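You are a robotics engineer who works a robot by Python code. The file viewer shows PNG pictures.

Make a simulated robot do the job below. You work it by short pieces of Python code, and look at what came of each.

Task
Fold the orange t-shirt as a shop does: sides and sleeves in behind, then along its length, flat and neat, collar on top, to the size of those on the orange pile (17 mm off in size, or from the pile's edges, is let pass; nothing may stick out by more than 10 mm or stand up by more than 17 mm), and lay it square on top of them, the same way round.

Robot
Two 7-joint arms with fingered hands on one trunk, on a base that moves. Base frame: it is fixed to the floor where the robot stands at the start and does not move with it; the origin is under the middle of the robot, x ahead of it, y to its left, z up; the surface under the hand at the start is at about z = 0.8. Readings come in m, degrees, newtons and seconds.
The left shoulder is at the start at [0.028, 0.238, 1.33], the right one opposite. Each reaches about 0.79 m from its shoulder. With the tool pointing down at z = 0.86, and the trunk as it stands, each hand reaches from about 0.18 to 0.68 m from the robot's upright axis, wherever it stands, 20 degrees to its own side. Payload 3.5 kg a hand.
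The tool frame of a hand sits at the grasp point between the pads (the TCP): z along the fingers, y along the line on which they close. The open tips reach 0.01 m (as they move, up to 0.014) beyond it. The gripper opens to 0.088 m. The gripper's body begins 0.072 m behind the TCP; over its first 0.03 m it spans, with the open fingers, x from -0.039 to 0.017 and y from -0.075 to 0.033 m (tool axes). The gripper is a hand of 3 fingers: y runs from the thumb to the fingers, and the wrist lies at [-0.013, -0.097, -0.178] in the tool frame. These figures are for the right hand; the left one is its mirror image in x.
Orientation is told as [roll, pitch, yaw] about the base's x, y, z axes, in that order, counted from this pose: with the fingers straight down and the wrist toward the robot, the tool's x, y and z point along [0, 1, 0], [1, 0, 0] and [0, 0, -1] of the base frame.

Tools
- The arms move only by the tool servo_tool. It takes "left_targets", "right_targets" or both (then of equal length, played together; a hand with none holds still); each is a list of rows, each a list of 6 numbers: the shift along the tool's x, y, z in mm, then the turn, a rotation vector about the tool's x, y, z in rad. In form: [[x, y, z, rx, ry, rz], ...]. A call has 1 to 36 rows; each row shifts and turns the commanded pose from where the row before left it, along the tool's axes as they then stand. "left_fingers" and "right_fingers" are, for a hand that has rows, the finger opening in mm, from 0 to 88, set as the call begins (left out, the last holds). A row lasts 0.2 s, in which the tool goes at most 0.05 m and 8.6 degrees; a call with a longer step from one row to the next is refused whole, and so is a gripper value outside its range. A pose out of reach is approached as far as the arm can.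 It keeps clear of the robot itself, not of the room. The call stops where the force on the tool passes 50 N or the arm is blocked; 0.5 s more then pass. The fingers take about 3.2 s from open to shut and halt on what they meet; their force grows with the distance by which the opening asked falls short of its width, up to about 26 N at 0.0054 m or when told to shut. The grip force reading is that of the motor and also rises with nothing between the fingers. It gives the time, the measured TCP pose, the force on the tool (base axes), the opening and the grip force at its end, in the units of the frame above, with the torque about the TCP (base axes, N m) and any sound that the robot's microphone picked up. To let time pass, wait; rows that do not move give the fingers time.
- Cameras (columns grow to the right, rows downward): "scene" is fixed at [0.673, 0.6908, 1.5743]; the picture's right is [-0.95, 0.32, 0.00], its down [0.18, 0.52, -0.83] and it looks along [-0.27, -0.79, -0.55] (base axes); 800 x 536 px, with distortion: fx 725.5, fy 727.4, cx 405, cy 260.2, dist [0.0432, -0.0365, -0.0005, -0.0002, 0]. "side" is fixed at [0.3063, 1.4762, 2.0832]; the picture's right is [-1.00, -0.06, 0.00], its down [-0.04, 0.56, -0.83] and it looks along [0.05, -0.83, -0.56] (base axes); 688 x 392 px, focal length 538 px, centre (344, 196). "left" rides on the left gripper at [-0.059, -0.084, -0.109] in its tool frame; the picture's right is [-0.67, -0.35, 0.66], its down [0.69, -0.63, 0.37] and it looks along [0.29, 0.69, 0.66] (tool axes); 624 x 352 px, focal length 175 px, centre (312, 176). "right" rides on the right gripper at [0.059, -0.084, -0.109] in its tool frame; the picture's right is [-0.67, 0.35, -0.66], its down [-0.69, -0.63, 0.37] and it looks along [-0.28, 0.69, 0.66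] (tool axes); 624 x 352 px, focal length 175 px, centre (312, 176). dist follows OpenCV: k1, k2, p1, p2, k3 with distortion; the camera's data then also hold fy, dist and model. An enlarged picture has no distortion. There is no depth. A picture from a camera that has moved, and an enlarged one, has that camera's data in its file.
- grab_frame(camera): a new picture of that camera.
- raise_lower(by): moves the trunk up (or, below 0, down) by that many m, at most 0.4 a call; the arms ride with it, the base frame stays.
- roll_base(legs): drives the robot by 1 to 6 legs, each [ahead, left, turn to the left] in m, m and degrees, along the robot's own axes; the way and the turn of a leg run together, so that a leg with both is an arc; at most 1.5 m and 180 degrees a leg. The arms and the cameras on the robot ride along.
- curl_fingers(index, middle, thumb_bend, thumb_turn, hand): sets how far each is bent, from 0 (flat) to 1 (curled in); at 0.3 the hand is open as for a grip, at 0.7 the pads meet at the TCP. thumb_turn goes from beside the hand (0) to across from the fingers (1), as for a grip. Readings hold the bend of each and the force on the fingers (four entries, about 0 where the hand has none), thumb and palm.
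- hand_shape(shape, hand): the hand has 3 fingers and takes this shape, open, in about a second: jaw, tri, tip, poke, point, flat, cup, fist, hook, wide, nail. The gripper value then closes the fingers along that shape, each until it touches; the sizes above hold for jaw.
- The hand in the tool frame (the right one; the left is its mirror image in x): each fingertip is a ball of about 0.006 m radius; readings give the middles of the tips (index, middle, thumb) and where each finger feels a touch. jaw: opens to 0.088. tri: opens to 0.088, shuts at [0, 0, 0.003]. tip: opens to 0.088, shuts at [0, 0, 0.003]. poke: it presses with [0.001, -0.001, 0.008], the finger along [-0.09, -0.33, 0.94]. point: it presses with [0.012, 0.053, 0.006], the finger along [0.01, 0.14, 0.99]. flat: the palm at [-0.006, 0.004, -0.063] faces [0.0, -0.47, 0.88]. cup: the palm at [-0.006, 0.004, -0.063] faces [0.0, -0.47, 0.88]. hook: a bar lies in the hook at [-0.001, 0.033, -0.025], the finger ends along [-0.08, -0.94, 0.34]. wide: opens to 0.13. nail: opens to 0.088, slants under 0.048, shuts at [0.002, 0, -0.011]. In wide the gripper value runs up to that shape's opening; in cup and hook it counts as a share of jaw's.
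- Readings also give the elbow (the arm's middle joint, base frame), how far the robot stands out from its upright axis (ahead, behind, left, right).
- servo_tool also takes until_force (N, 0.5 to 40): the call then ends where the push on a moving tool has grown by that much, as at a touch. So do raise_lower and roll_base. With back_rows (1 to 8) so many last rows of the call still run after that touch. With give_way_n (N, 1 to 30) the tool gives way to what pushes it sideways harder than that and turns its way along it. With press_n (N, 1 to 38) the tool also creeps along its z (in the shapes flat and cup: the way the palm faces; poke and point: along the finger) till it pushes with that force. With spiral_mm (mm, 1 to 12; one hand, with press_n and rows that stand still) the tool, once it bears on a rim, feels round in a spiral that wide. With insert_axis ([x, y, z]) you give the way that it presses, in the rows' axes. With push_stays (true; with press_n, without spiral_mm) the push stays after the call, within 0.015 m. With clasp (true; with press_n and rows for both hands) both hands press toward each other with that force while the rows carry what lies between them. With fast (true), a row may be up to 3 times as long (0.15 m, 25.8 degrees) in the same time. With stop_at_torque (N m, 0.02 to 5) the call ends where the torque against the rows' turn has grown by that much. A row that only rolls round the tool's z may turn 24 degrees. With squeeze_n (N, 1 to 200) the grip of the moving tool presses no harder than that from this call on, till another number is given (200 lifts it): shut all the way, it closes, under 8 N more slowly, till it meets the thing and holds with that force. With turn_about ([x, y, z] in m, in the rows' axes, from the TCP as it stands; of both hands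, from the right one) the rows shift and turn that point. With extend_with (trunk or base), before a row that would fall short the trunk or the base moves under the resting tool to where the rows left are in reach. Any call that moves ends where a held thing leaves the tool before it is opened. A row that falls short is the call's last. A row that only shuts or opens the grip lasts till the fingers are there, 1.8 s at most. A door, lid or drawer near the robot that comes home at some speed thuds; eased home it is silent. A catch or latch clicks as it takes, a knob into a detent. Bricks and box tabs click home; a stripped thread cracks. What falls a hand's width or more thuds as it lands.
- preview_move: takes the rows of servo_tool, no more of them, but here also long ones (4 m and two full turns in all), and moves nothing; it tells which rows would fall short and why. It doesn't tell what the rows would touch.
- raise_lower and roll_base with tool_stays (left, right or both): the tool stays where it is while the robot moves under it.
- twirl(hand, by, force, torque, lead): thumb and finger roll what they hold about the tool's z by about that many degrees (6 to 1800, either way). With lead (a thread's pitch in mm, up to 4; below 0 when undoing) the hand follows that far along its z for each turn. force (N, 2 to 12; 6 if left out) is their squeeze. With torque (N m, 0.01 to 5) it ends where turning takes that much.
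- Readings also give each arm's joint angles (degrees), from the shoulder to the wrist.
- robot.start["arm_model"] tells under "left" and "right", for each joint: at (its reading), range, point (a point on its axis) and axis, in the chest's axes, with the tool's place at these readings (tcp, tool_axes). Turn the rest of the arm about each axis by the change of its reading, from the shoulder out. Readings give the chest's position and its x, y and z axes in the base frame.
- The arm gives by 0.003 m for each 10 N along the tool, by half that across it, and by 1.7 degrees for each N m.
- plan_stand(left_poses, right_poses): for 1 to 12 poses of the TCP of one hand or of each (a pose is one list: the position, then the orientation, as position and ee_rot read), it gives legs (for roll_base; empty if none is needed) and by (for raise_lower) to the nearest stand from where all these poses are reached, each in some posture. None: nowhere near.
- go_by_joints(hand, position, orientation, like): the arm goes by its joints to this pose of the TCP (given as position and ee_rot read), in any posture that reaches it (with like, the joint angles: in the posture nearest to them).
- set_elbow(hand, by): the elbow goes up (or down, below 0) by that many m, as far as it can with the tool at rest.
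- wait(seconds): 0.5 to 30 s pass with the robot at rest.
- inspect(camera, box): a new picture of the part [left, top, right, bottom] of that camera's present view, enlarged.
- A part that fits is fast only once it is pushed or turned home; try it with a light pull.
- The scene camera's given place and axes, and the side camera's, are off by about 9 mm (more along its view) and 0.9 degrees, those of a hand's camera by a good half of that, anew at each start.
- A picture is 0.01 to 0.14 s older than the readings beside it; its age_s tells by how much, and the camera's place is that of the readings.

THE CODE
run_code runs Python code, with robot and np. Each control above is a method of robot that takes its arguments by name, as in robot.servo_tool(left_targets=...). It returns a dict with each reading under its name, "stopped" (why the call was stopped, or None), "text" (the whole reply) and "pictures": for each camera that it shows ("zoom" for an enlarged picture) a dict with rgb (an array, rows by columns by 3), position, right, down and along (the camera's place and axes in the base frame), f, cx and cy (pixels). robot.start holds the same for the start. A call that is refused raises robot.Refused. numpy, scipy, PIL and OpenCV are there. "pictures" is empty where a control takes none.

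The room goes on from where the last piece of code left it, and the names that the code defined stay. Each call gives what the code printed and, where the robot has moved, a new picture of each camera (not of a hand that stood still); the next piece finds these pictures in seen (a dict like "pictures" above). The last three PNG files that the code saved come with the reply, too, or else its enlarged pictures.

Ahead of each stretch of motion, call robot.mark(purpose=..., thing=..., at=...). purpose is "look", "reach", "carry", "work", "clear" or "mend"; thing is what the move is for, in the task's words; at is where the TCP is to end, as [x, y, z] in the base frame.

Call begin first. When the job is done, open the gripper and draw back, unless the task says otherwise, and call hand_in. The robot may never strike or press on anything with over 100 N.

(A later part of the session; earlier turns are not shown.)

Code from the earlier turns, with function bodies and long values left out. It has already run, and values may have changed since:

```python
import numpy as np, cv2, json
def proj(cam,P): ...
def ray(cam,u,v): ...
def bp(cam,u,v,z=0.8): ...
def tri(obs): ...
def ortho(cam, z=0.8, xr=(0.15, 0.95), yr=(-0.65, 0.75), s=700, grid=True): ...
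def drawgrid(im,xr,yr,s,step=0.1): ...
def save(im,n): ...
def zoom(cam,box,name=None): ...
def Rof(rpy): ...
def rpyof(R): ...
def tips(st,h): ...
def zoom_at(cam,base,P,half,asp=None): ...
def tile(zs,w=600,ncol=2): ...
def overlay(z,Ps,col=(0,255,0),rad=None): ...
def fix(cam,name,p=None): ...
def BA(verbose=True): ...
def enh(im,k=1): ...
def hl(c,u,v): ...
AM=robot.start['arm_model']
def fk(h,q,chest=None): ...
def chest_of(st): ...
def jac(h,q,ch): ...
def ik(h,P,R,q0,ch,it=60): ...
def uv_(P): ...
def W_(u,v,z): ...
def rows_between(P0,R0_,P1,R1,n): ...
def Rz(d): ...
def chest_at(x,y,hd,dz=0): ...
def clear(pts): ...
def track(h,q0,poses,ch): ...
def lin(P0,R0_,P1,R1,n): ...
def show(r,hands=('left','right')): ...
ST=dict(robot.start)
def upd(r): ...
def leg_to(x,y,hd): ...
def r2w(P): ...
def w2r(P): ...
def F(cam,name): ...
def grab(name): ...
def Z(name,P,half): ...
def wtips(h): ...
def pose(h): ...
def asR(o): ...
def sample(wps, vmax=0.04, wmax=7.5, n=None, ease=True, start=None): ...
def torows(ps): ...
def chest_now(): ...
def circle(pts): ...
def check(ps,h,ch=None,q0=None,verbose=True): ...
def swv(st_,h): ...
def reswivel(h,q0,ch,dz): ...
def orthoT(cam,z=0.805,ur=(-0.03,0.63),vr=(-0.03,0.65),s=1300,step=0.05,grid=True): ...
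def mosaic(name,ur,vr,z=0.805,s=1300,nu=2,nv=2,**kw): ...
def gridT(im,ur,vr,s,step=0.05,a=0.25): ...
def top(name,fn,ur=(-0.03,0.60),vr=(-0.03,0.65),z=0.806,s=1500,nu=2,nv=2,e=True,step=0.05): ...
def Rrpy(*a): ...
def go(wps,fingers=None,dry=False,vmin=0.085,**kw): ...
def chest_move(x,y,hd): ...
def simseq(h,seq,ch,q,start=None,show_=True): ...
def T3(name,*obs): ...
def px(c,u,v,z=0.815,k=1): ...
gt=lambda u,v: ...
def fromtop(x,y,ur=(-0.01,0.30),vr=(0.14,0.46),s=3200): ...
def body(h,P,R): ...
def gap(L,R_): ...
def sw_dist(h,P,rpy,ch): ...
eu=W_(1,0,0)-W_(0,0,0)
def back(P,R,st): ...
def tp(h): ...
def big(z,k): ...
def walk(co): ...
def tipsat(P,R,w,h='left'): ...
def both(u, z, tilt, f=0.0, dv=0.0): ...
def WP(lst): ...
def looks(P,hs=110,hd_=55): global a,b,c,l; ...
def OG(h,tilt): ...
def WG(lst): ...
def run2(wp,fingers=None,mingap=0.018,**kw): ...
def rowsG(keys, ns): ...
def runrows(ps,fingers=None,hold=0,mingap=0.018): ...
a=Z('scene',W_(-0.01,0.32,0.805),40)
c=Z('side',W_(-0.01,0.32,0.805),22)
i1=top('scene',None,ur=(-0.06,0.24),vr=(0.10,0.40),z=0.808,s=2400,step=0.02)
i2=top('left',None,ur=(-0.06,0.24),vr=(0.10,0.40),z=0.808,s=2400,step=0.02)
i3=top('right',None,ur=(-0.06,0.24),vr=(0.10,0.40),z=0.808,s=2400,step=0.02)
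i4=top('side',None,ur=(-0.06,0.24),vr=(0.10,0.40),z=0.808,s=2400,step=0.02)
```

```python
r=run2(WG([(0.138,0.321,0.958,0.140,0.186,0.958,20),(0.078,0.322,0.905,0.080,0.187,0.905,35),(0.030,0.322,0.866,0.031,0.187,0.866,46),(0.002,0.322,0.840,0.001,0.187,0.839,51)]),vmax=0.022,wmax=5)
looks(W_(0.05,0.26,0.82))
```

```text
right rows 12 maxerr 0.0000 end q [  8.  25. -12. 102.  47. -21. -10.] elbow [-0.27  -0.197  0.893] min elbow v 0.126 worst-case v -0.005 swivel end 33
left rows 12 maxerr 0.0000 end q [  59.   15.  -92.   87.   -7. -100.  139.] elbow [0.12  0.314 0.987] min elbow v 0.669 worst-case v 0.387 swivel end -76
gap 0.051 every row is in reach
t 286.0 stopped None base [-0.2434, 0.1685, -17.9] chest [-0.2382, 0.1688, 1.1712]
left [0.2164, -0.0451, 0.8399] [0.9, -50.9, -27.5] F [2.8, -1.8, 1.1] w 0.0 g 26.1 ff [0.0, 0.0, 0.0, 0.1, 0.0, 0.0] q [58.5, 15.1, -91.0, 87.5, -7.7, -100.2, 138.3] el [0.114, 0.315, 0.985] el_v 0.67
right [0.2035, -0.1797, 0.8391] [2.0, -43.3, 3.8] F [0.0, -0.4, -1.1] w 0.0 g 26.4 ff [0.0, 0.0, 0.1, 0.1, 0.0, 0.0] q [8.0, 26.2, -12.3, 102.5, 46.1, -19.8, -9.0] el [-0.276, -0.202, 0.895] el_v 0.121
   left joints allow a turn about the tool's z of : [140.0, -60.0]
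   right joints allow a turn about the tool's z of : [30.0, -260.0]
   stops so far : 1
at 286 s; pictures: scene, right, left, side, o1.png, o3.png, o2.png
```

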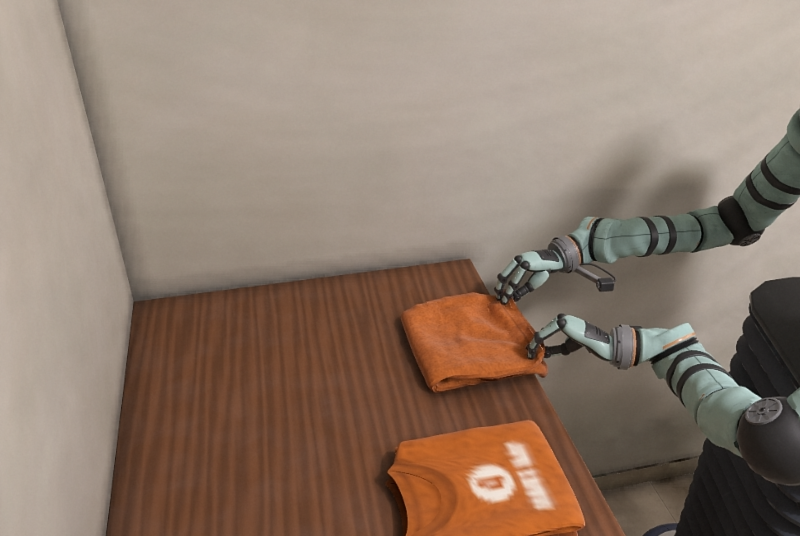

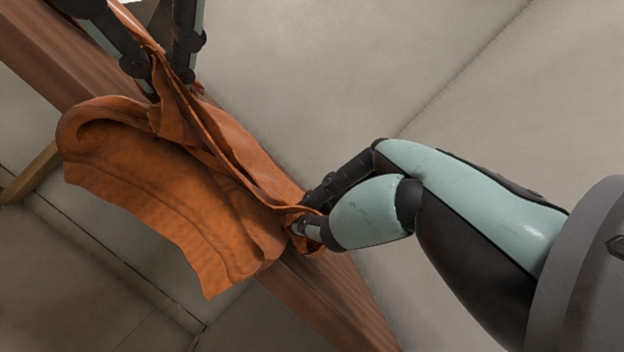

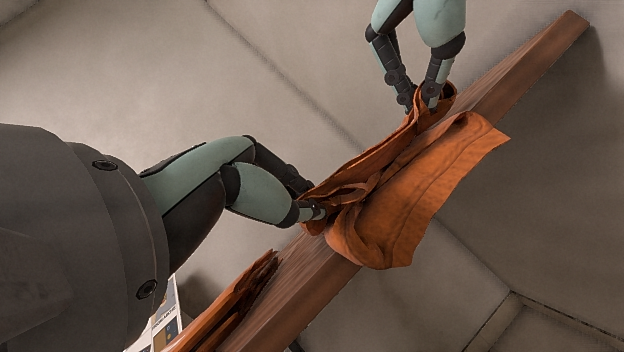

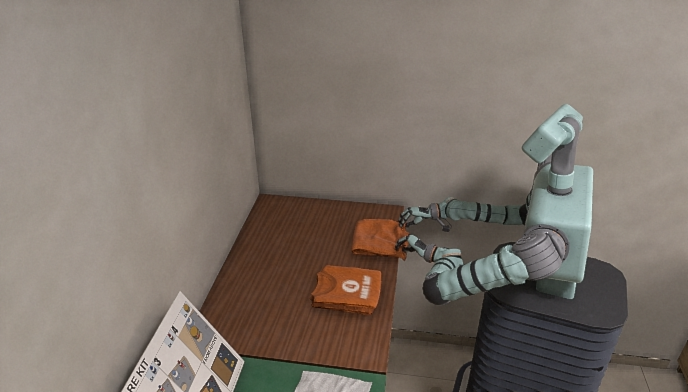

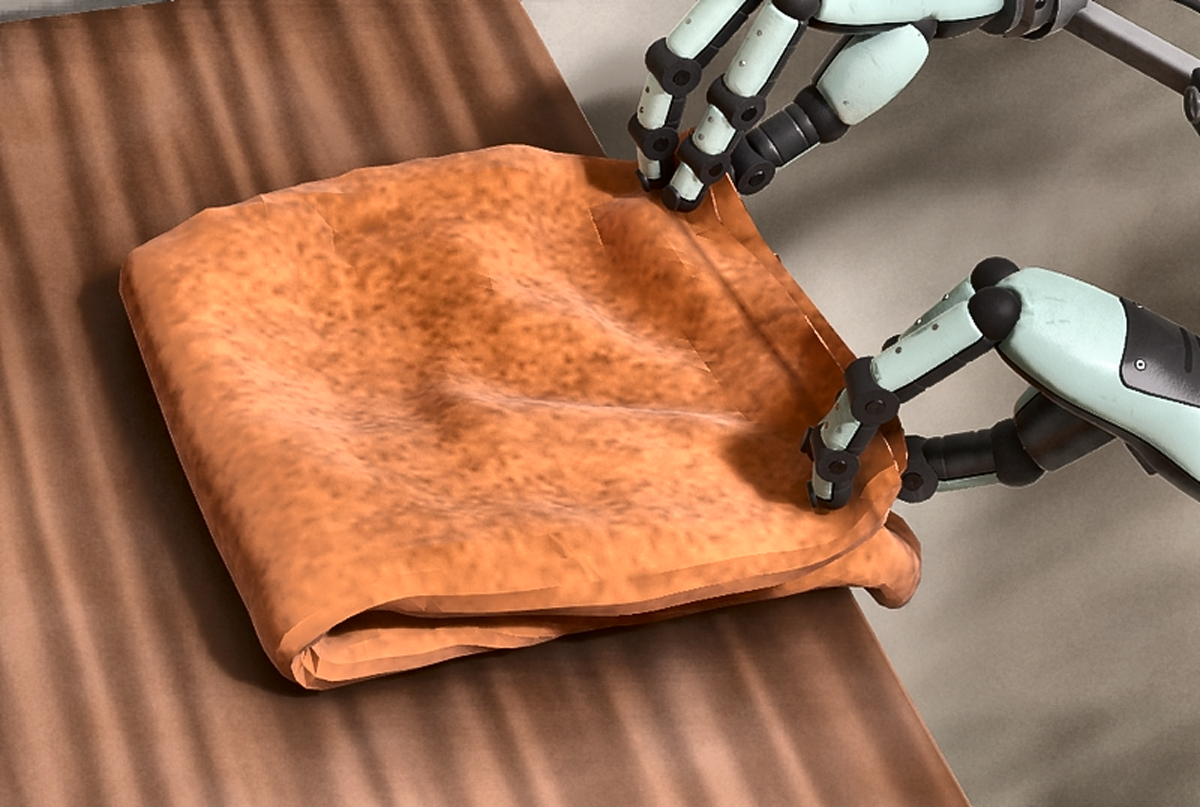

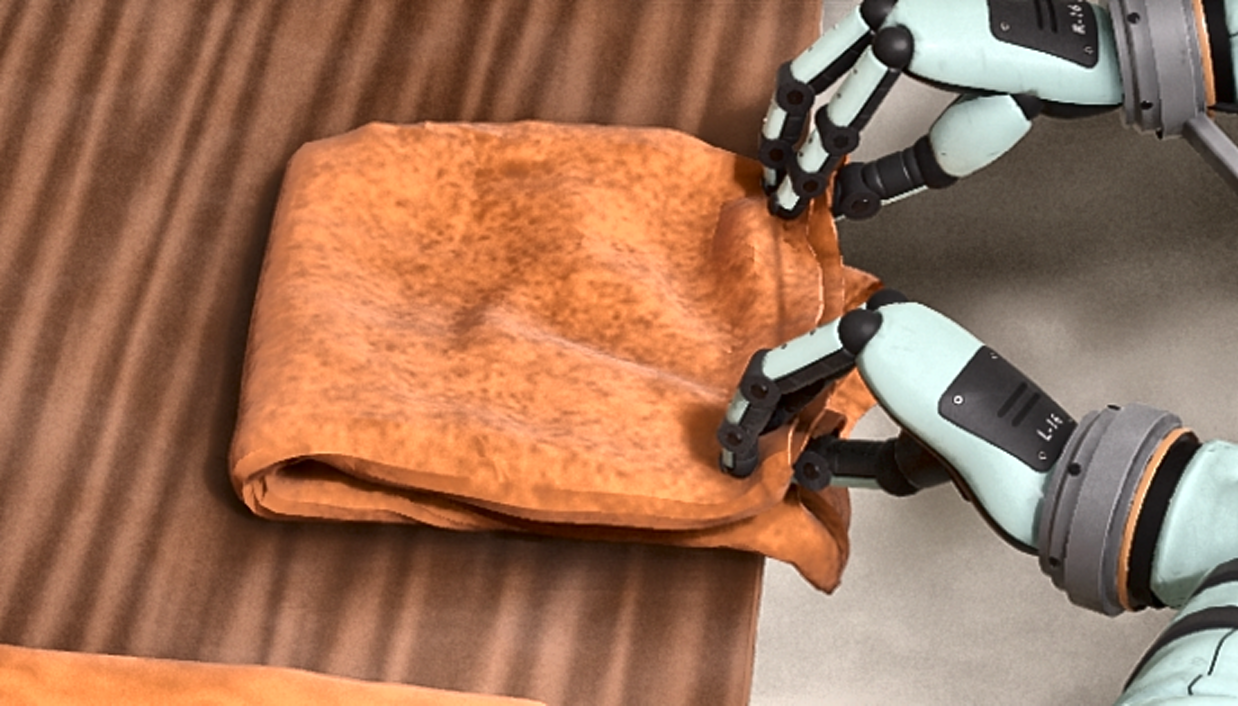

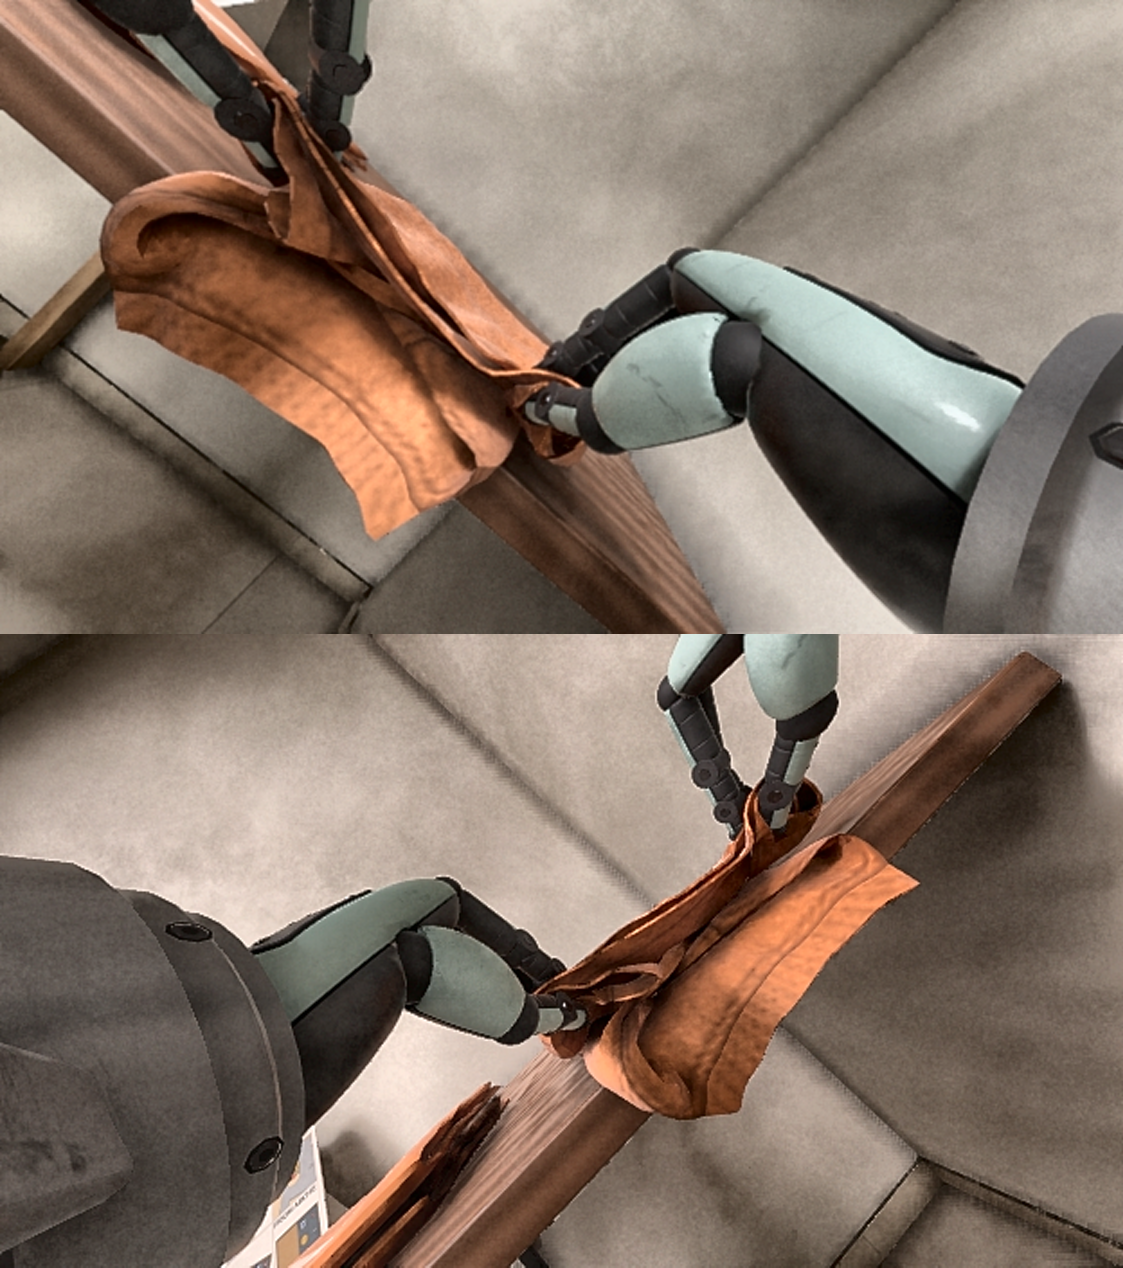

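```python
i1=top('scene',None,ur=(-0.08,0.22),vr=(0.10,0.40),z=0.82,s=2400,step=0.02)
i2=top('side',None,ur=(-0.08,0.22),vr=(0.10,0.40),z=0.82,s=2400,step=0.02)
save(np.hstack([i1,i2]),'o1.png')
zl=Z('left',W_(0.01,0.175,0.82),60); zr=Z('right',W_(0.01,0.175,0.82),70)
save(np.vstack([big(zl,1.8),big(zr,1.8)]),'o2.png')
```

```text
at 286 s; pictures: o1.png, o2.png
```

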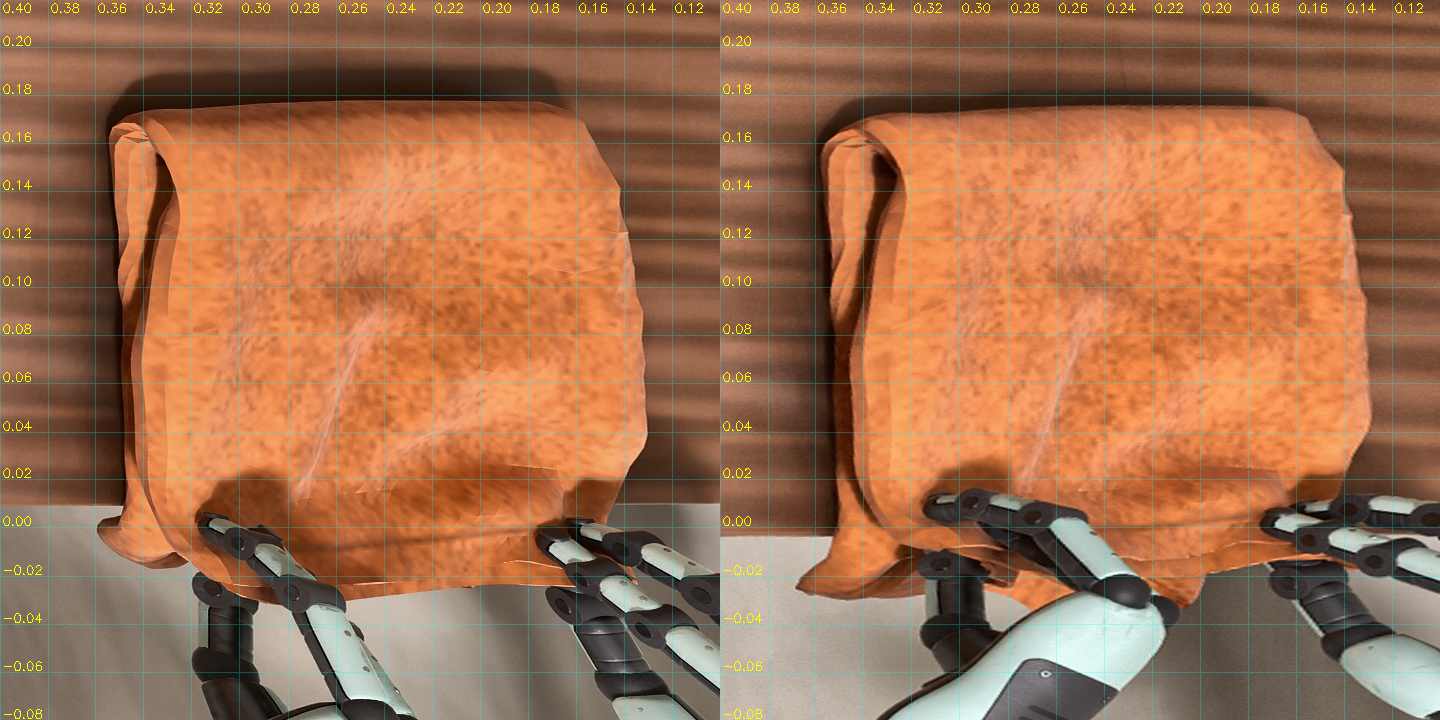

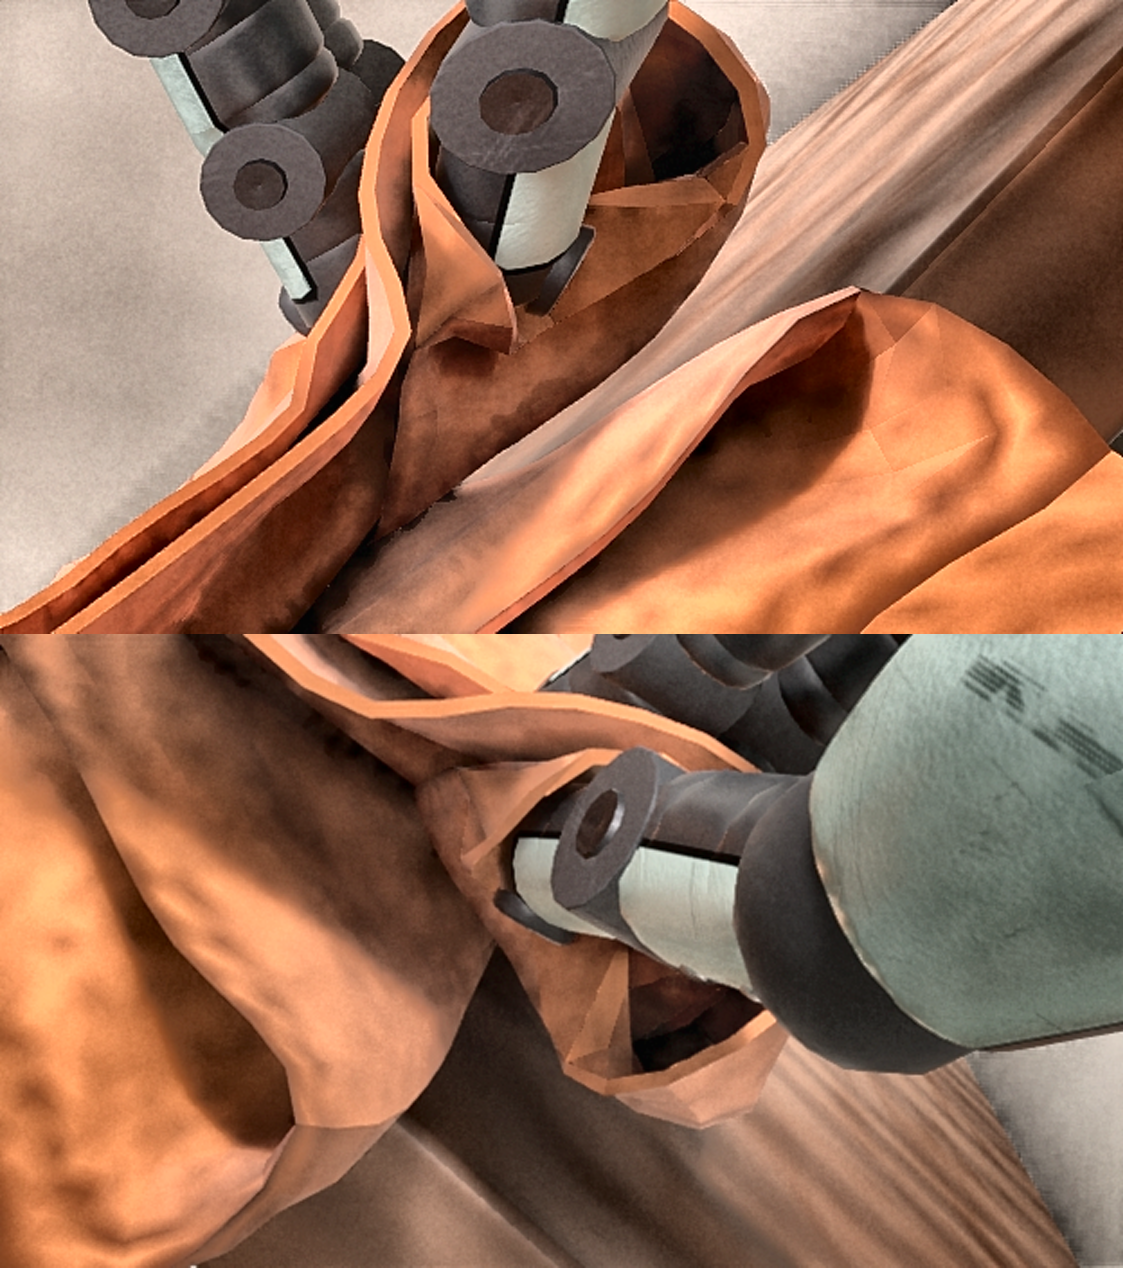

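```python
def ray(cam,px,py,k,us=(-0.01,0.02,0.04,0.08,0.12)):
    d=cam['along']+cam['right']*(px/k-cam['cx'])/cam['f']+cam['down']*(py/k-cam['cy'])/cam['f']
    o=np.array(cam['position']); u0=uv_(o); out=[]
    for u in us:
        t=(u-((o-W_(0,0,0))@eu))/(d@eu); p=o+d*t; out.append(np.round(list(uv_(p))+[p[2]],3).tolist())
    return out
print(uv_(np.array(zr['position'])),zr['position'][2])
for p in ((700,1126),(750,1110),(775,1060),(610,1092),(565,1060)): print(p,ray(zr,p[0],p[1]-634,1.8))
for p in ((770,110),(745,60),(720,260),(640,360)): print(p,ray(zl,p[0],p[1],1.8))
```

```text
[-0.129  0.219] 0.8659106996394821
(700, 1126) [[-0.01, 0.161, 0.824], [0.02, 0.147, 0.813], [0.04, 0.137, 0.806], [0.08, 0.118, 0.792], [0.12, 0.099, 0.778]]
(750, 1110) [[-0.01, 0.159, 0.828], [0.02, 0.144, 0.818], [0.04, 0.134, 0.812], [0.08, 0.114, 0.799], [0.12, 0.094, 0.786]]
(775, 1060) [[-0.01, 0.161, 0.833], [0.02, 0.146, 0.824], [0.04, 0.136, 0.819], [0.08, 0.117, 0.807], [0.12, 0.098, 0.796]]
(610, 1092) [[-0.01, 0.17, 0.821], [0.02, 0.157, 0.809], [0.04, 0.149, 0.801], [0.08, 0.132, 0.786], [0.12, 0.116, 0.771]]
(565, 1060) [[-0.01, 0.175, 0.82], [0.02, 0.163, 0.808], [0.04, 0.156, 0.801], [0.08, 0.141, 0.785], [0.12, 0.126, 0.77]]
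(770, 110) [[-0.01, 0.163, 0.823], [0.02, 0.129, 0.819], [0.04, 0.107, 0.817], [0.08, 0.062, 0.812], [0.12, 0.017, 0.808]]
(745, 60) [[-0.01, 0.161, 0.828], [0.02, 0.126, 0.825], [0.04, 0.104, 0.824], [0.08, 0.058, 0.82], [0.12, 0.013, 0.817]]
(720, 260) [[-0.01, 0.178, 0.816], [0.02, 0.148, 0.812], [0.04, 0.127, 0.808], [0.08, 0.087, 0.802], [0.12, 0.046, 0.796]]
(640, 360) [[-0.01, 0.191, 0.815], [0.02, 0.163, 0.81], [0.04, 0.145, 0.807], [0.08, 0.108, 0.8], [0.12, 0.071, 0.793]]
at 286 s; pictures: none, as the robot has not moved
```

```python
r=run2(WG([(0.022,0.329,0.872,0.021,0.195,0.872,49),(0.042,0.338,0.897,0.041,0.205,0.897,46),(0.016,0.335,0.862,0.015,0.202,0.862,50),(0.002,0.328,0.836,0.000,0.196,0.835,51)]),vmax=0.02,wmax=5)
i1=top('scene',None,ur=(-0.08,0.22),vr=(0.10,0.40),z=0.82,s=2400,step=0.02)
i2=top('side',None,ur=(-0.08,0.22),vr=(0.10,0.40),z=0.82,s=2400,step=0.02)
looks(W_(0.05,0.26,0.82)); save(np.hstack([i1,i2]),'o3.png')
```

```text
right rows 10 maxerr 0.0001 end q [  8.  24. -12. 102.  44. -20. -10.] elbow [-0.27 -0.19  0.89] min elbow v 0.125 worst-case v -0.006 swivel end 31
left rows 10 maxerr 0.0001 end q [ 58.  16. -92.  87.  -9. -99. 139.] elbow [0.117 0.32  0.984] min elbow v 0.672 worst-case v 0.388 swivel end -76
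gap 0.048 every row is in reach
t 288.5 stopped None base [-0.2434, 0.1685, -17.9] chest [-0.2384, 0.169, 1.1718]
left [0.2173, -0.0385, 0.8362] [0.4, -50.8, -27.3] F [3.0, -2.3, 3.0] w 0.0 g 26.3 ff [0.0, 0.0, 0.0, 0.0, 0.0, 0.1] q [58.1, 16.1, -91.5, 88.1, -8.3, -99.9, 139.2] el [0.114, 0.32, 0.985] el_v 0.675
right [0.2038, -0.1693, 0.8345] [1.3, -42.8, 3.9] F [1.1, -0.7, 1.6] w 0.0 g 26.1 ff [0.2, 0.0, 0.1, 0.1, 0.0, 0.0] q [7.3, 22.8, -11.6, 102.8, 44.0, -21.6, -9.8] el [-0.275, -0.186, 0.888] el_v 0.137
   left joints allow a turn about the tool's z of : [140.0, -60.0]
   right joints allow a turn about the tool's z of : [30.0, -260.0]
   stops so far : 1
at 290 s; pictures: scene, right, left, side, o1.png, o2.png, o3.png
```

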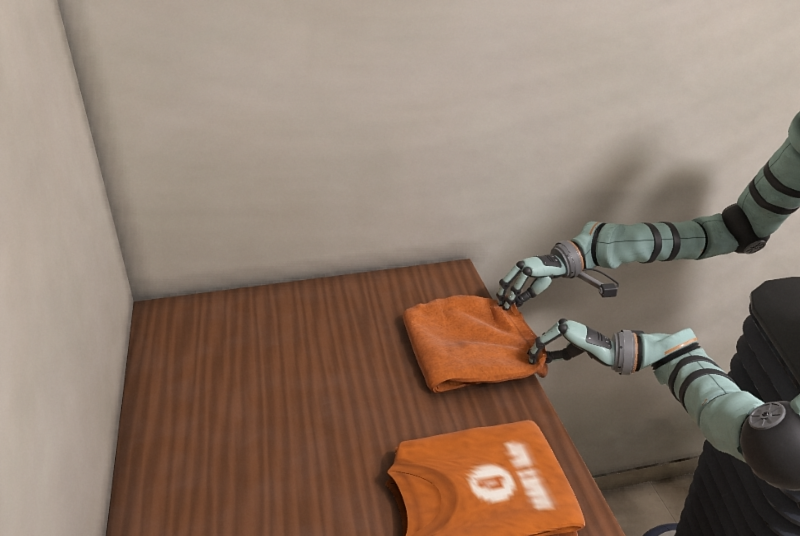

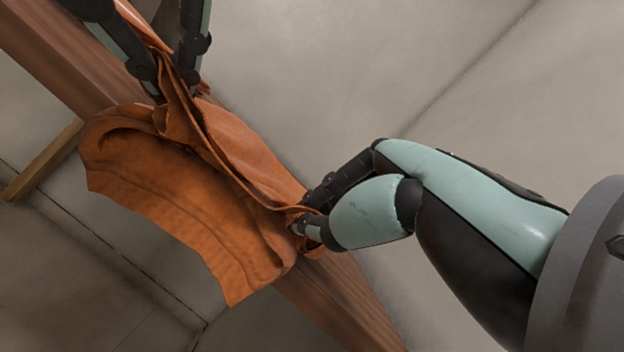

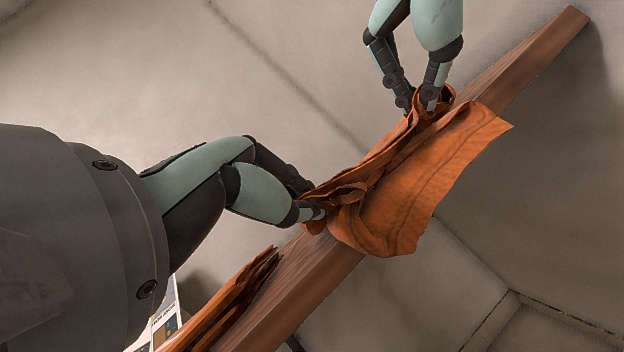

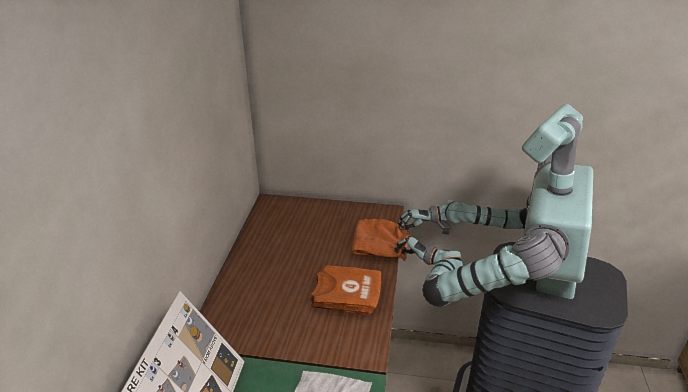

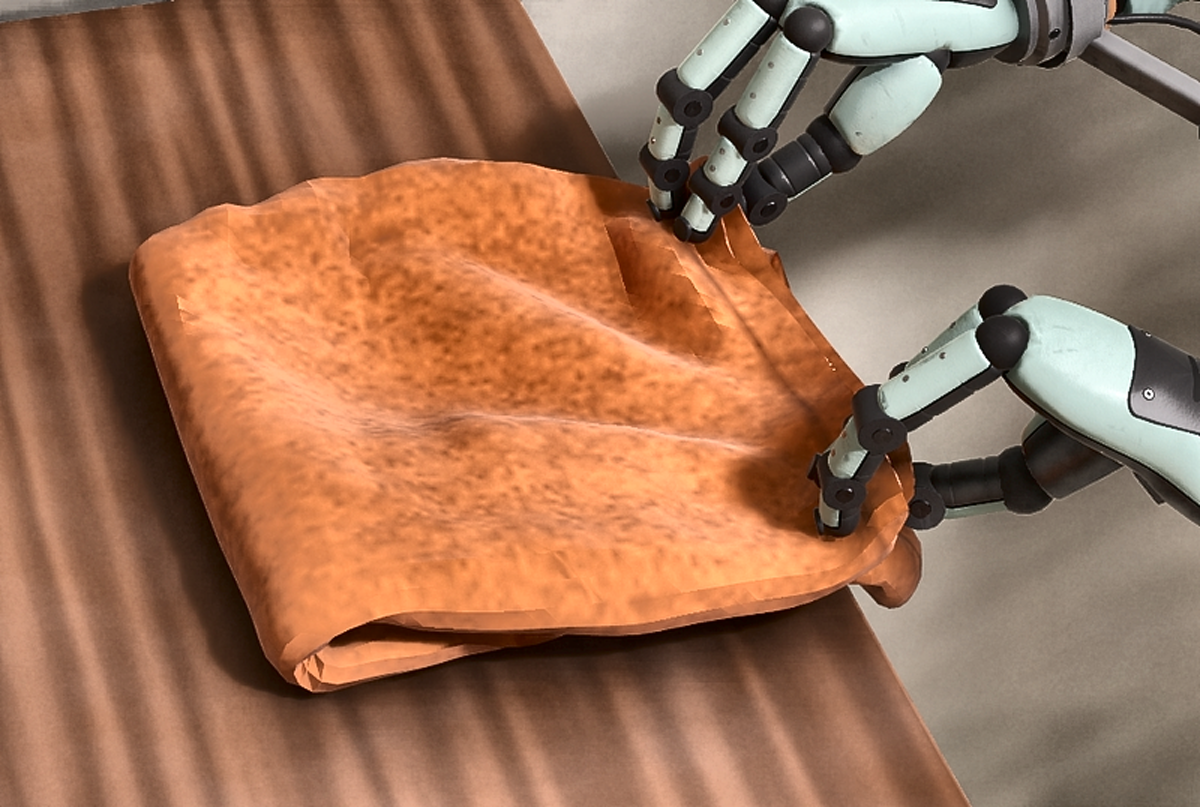

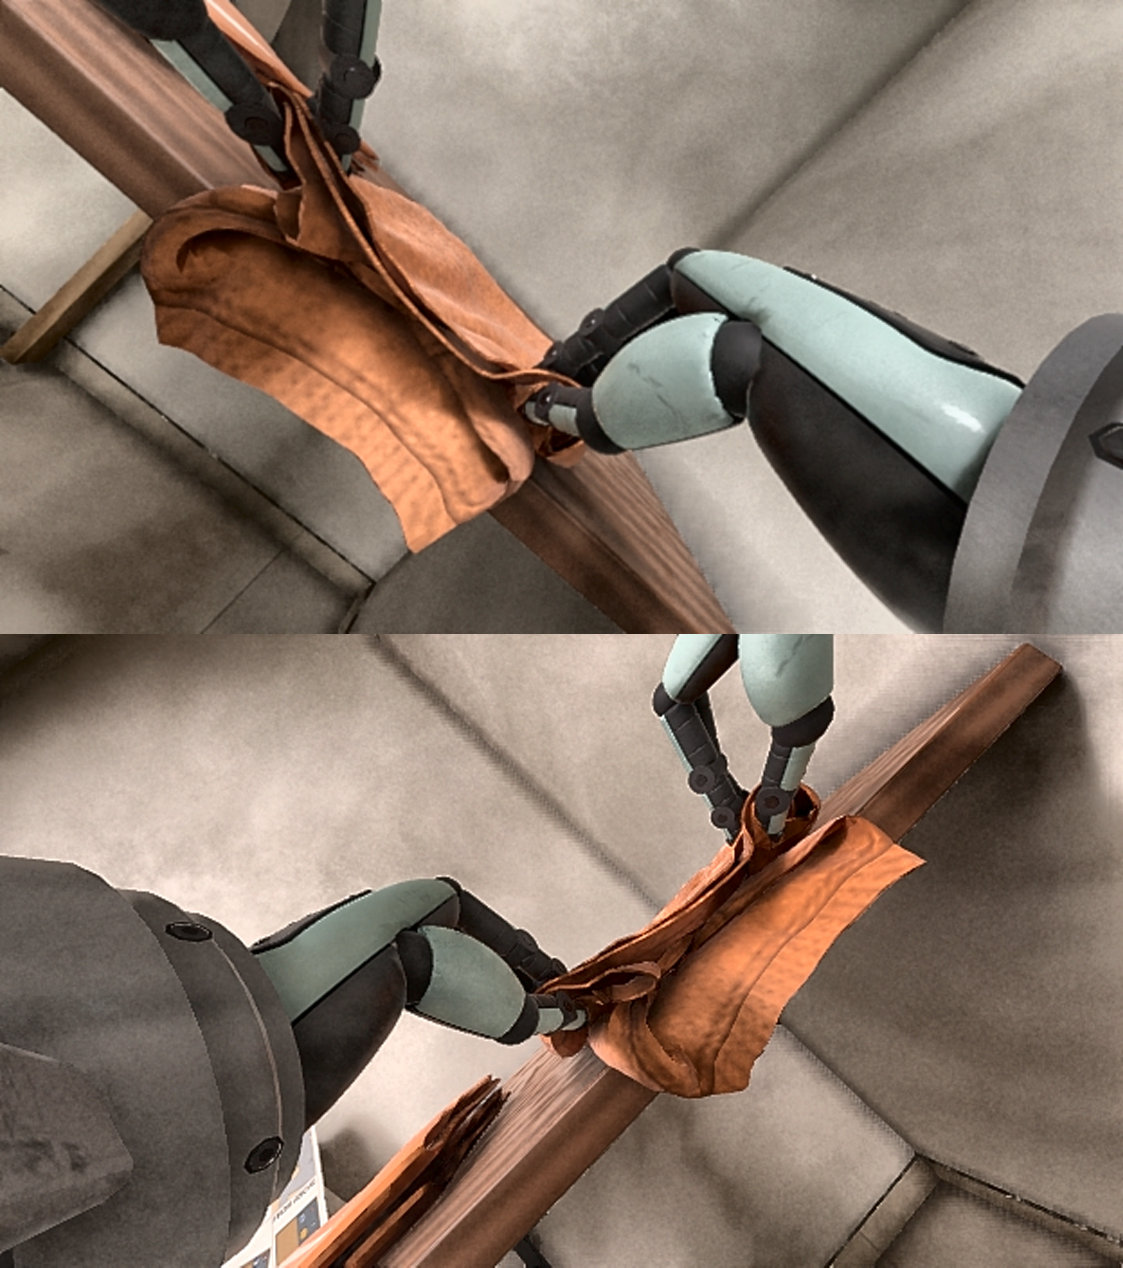

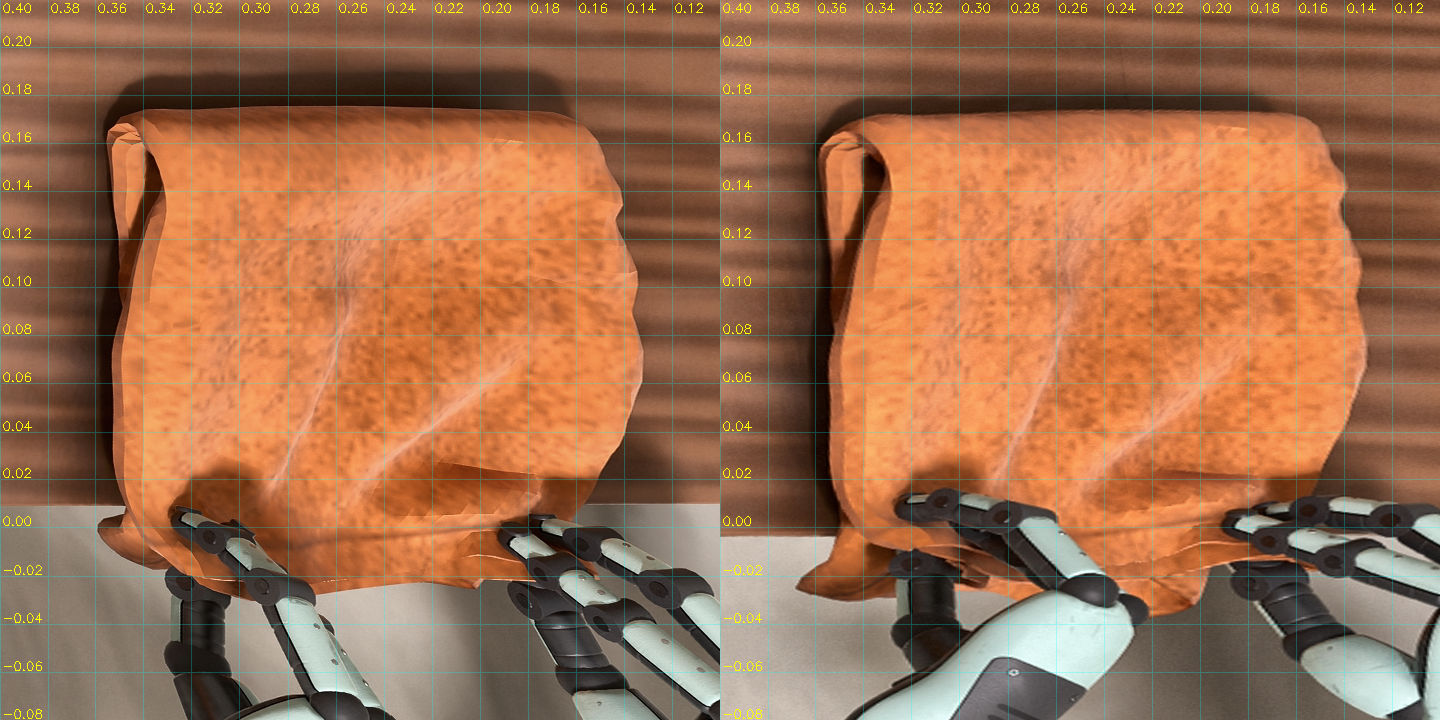

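```python
robot.mark(purpose='clear',thing='orange t-shirt hem',at=[float(x) for x in W_(-0.07,0.255,0.82)])
r=runrows(rowsG([(0.001,0.328,0.841,0.000,0.196,0.840,51),(-0.012,0.328,0.847,-0.012,0.196,0.846,51),(-0.05,0.323,0.842,-0.05,0.196,0.842,51),(-0.072,0.316,0.825,-0.074,0.195,0.828,51)],[3,3,2,2]),{'left':40,'right':40},hold=0)
i1=top('scene',None,ur=(-0.08,0.22),vr=(0.10,0.40),z=0.82,s=2400,step=0.02)
i2=top('side',None,ur=(-0.08,0.22),vr=(0.10,0.40),z=0.82,s=2400,step=0.02)
looks(W_(0.05,0.26,0.82)); save(np.hstack([i1,i2]),'o3.png')
```

```text
gap 0.038 elbow v 0.130 every row is in reach
t 292.2 stopped None base [-0.2434, 0.1685, -17.9] chest [-0.2388, 0.1691, 1.1714]
left [0.142, -0.044, 0.824] [0.6, -51.2, -27.4] F [1.5, -2.1, 0.5] w 0.0406 g 0.1 ff [0.0, 0.1, 0.0, 0.0, 0.0, 0.0] q [51.2, 9.9, -93.3, 90.2, -10.2, -110.0, 139.1] el [0.078, 0.309, 0.951] el_v 0.661
right [0.1305, -0.1649, 0.8282] [2.1, -43.0, 3.4] F [0.9, -1.2, -0.2] w 0.0395 g 0.1 ff [0.1, 0.0, 0.0, 0.0, 0.0, 0.0] q [-5.3, 27.3, -11.8, 113.2, 44.1, -17.1, -10.5] el [-0.348, -0.187, 0.898] el_v 0.13
   left joints allow a turn about the tool's z of : [120.0, -50.0]
   right joints allow a turn about the tool's z of : [30.0, -150.0]
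   stops so far : 1
at 292 s; pictures: scene, right, left, side, o1.png, o2.png, o3.png
```

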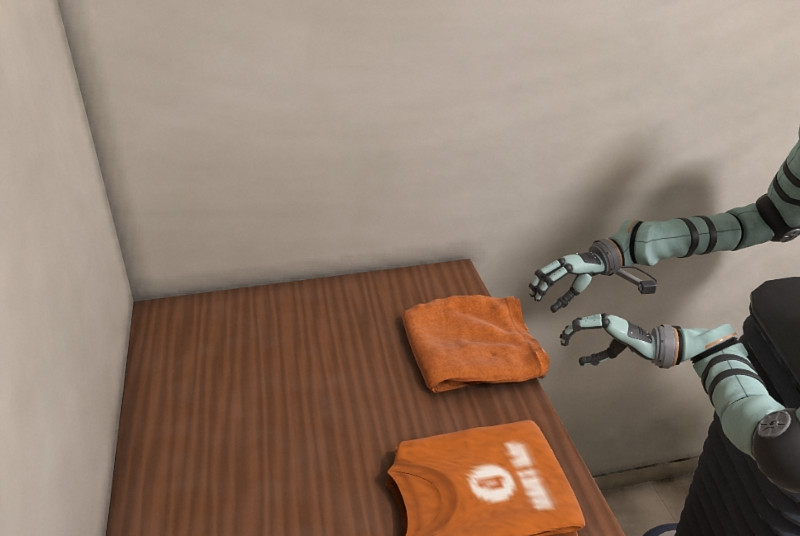

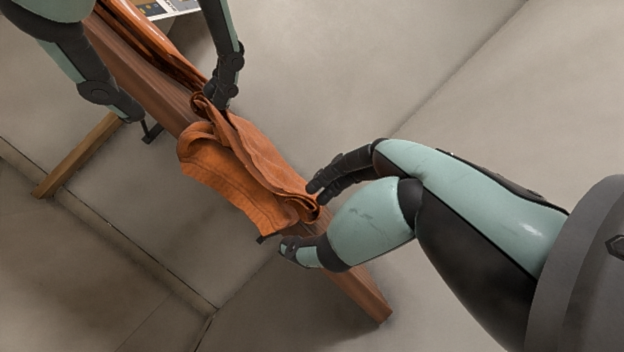

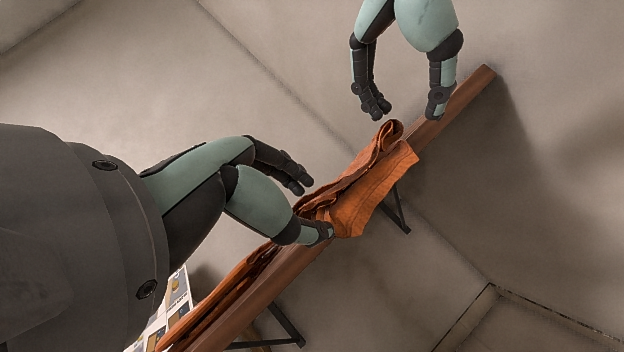

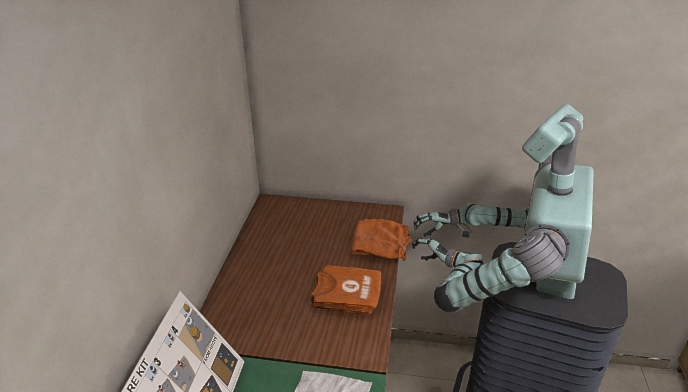

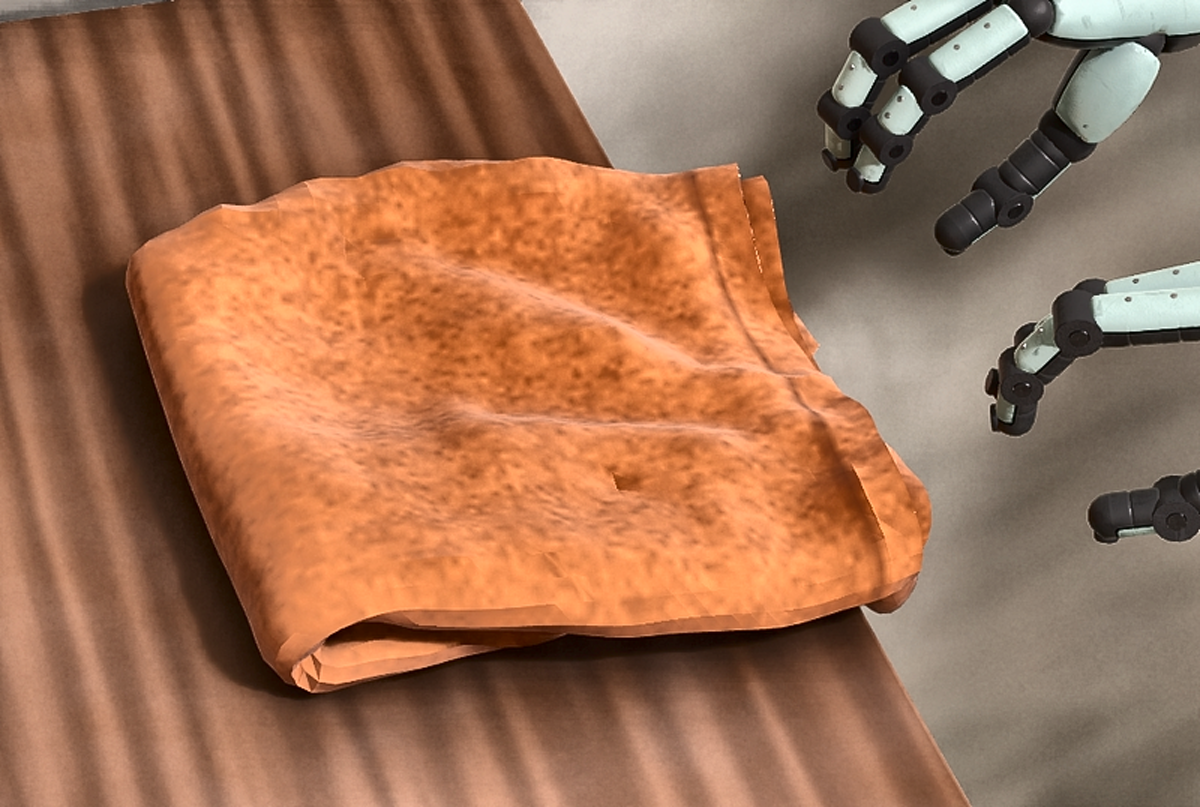

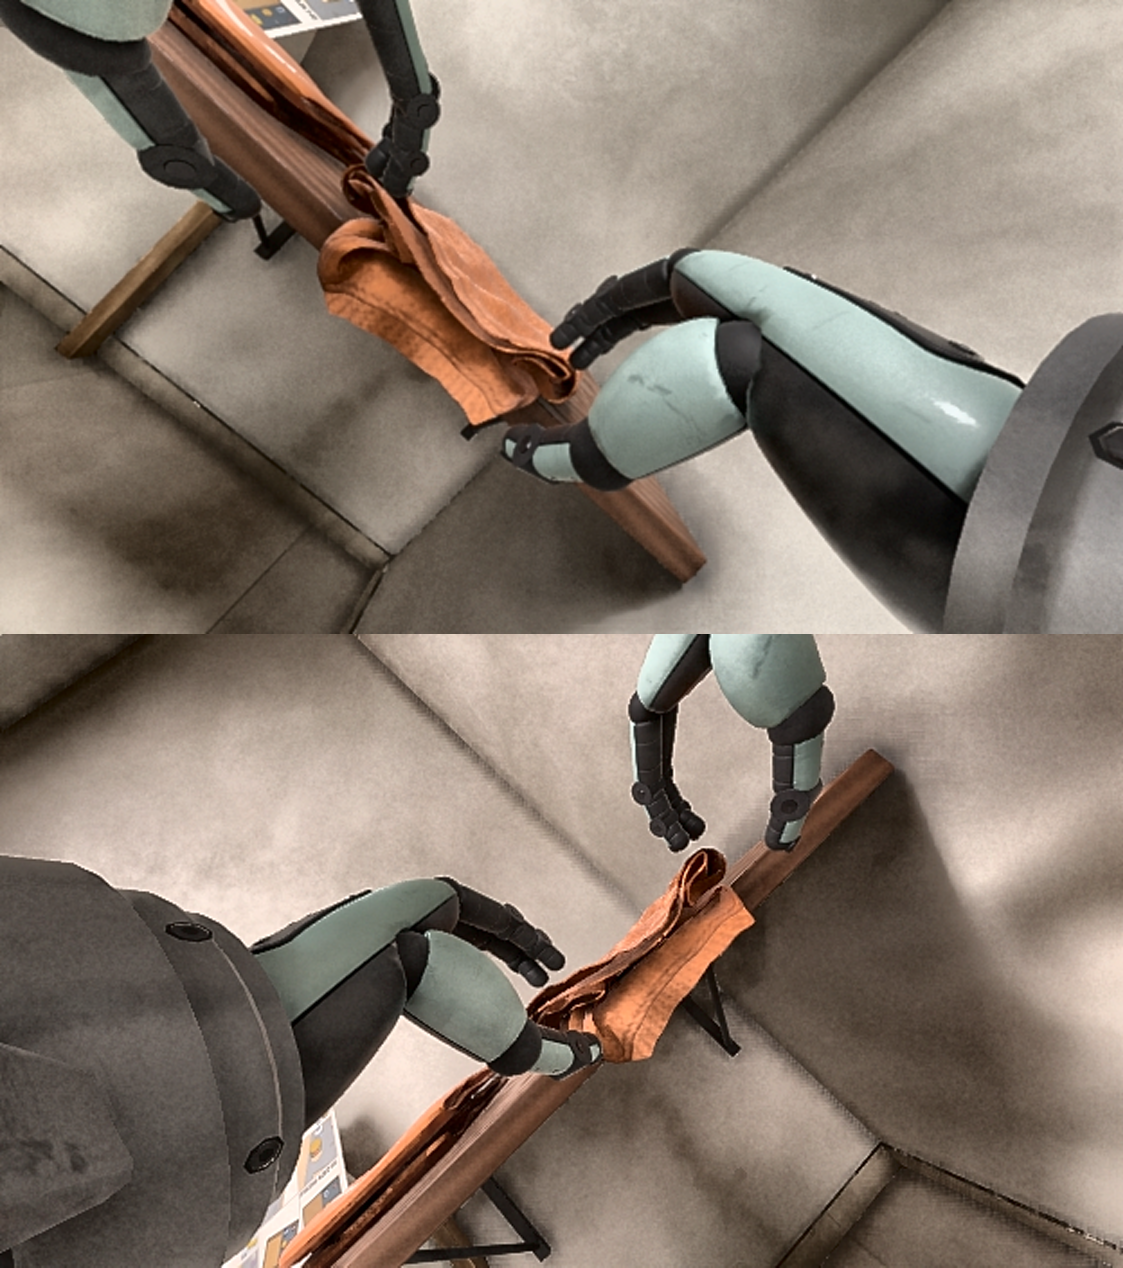

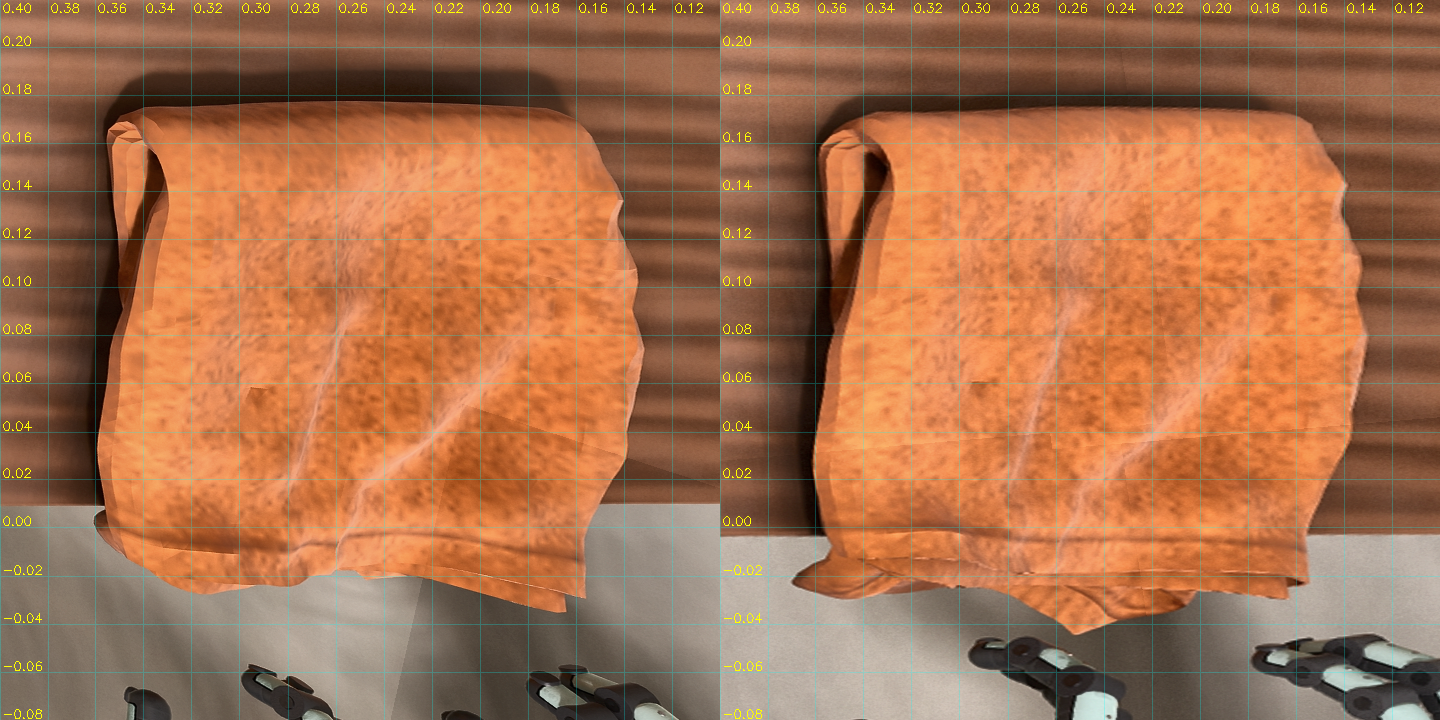

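```python
zr=Z('right',W_(-0.02,0.258,0.80),130); zl=Z('left',W_(-0.02,0.258,0.80),130)
save(big(zr,2.4),'o1.png'); save(big(zl,2.4),'o2.png')
print(ST['left_bend'],ST['left_fingertips'],AM['left']['range'],AM['right']['range'])
```

```text
[0.52, 0.52, 0.5, 1.0] [[-0.0051, 0.026, 0.0027], [0.0086, 0.0259, 0.0023], [0.0003, -0.0265, 0.0026]] [[-66.0, 170.0], [-23.0, 147.0], [-147.0, 147.0], [2.0, 144.0], [-164.0, 164.0], [-164.0, 164.0], [-172.0, 172.0]] [[-66.0, 170.0], [-23.0, 147.0], [-147.0, 147.0], [2.0, 144.0], [-164.0, 164.0], [-164.0, 164.0], [-172.0, 172.0]]
at 292 s; pictures: o1.png, o2.png
```

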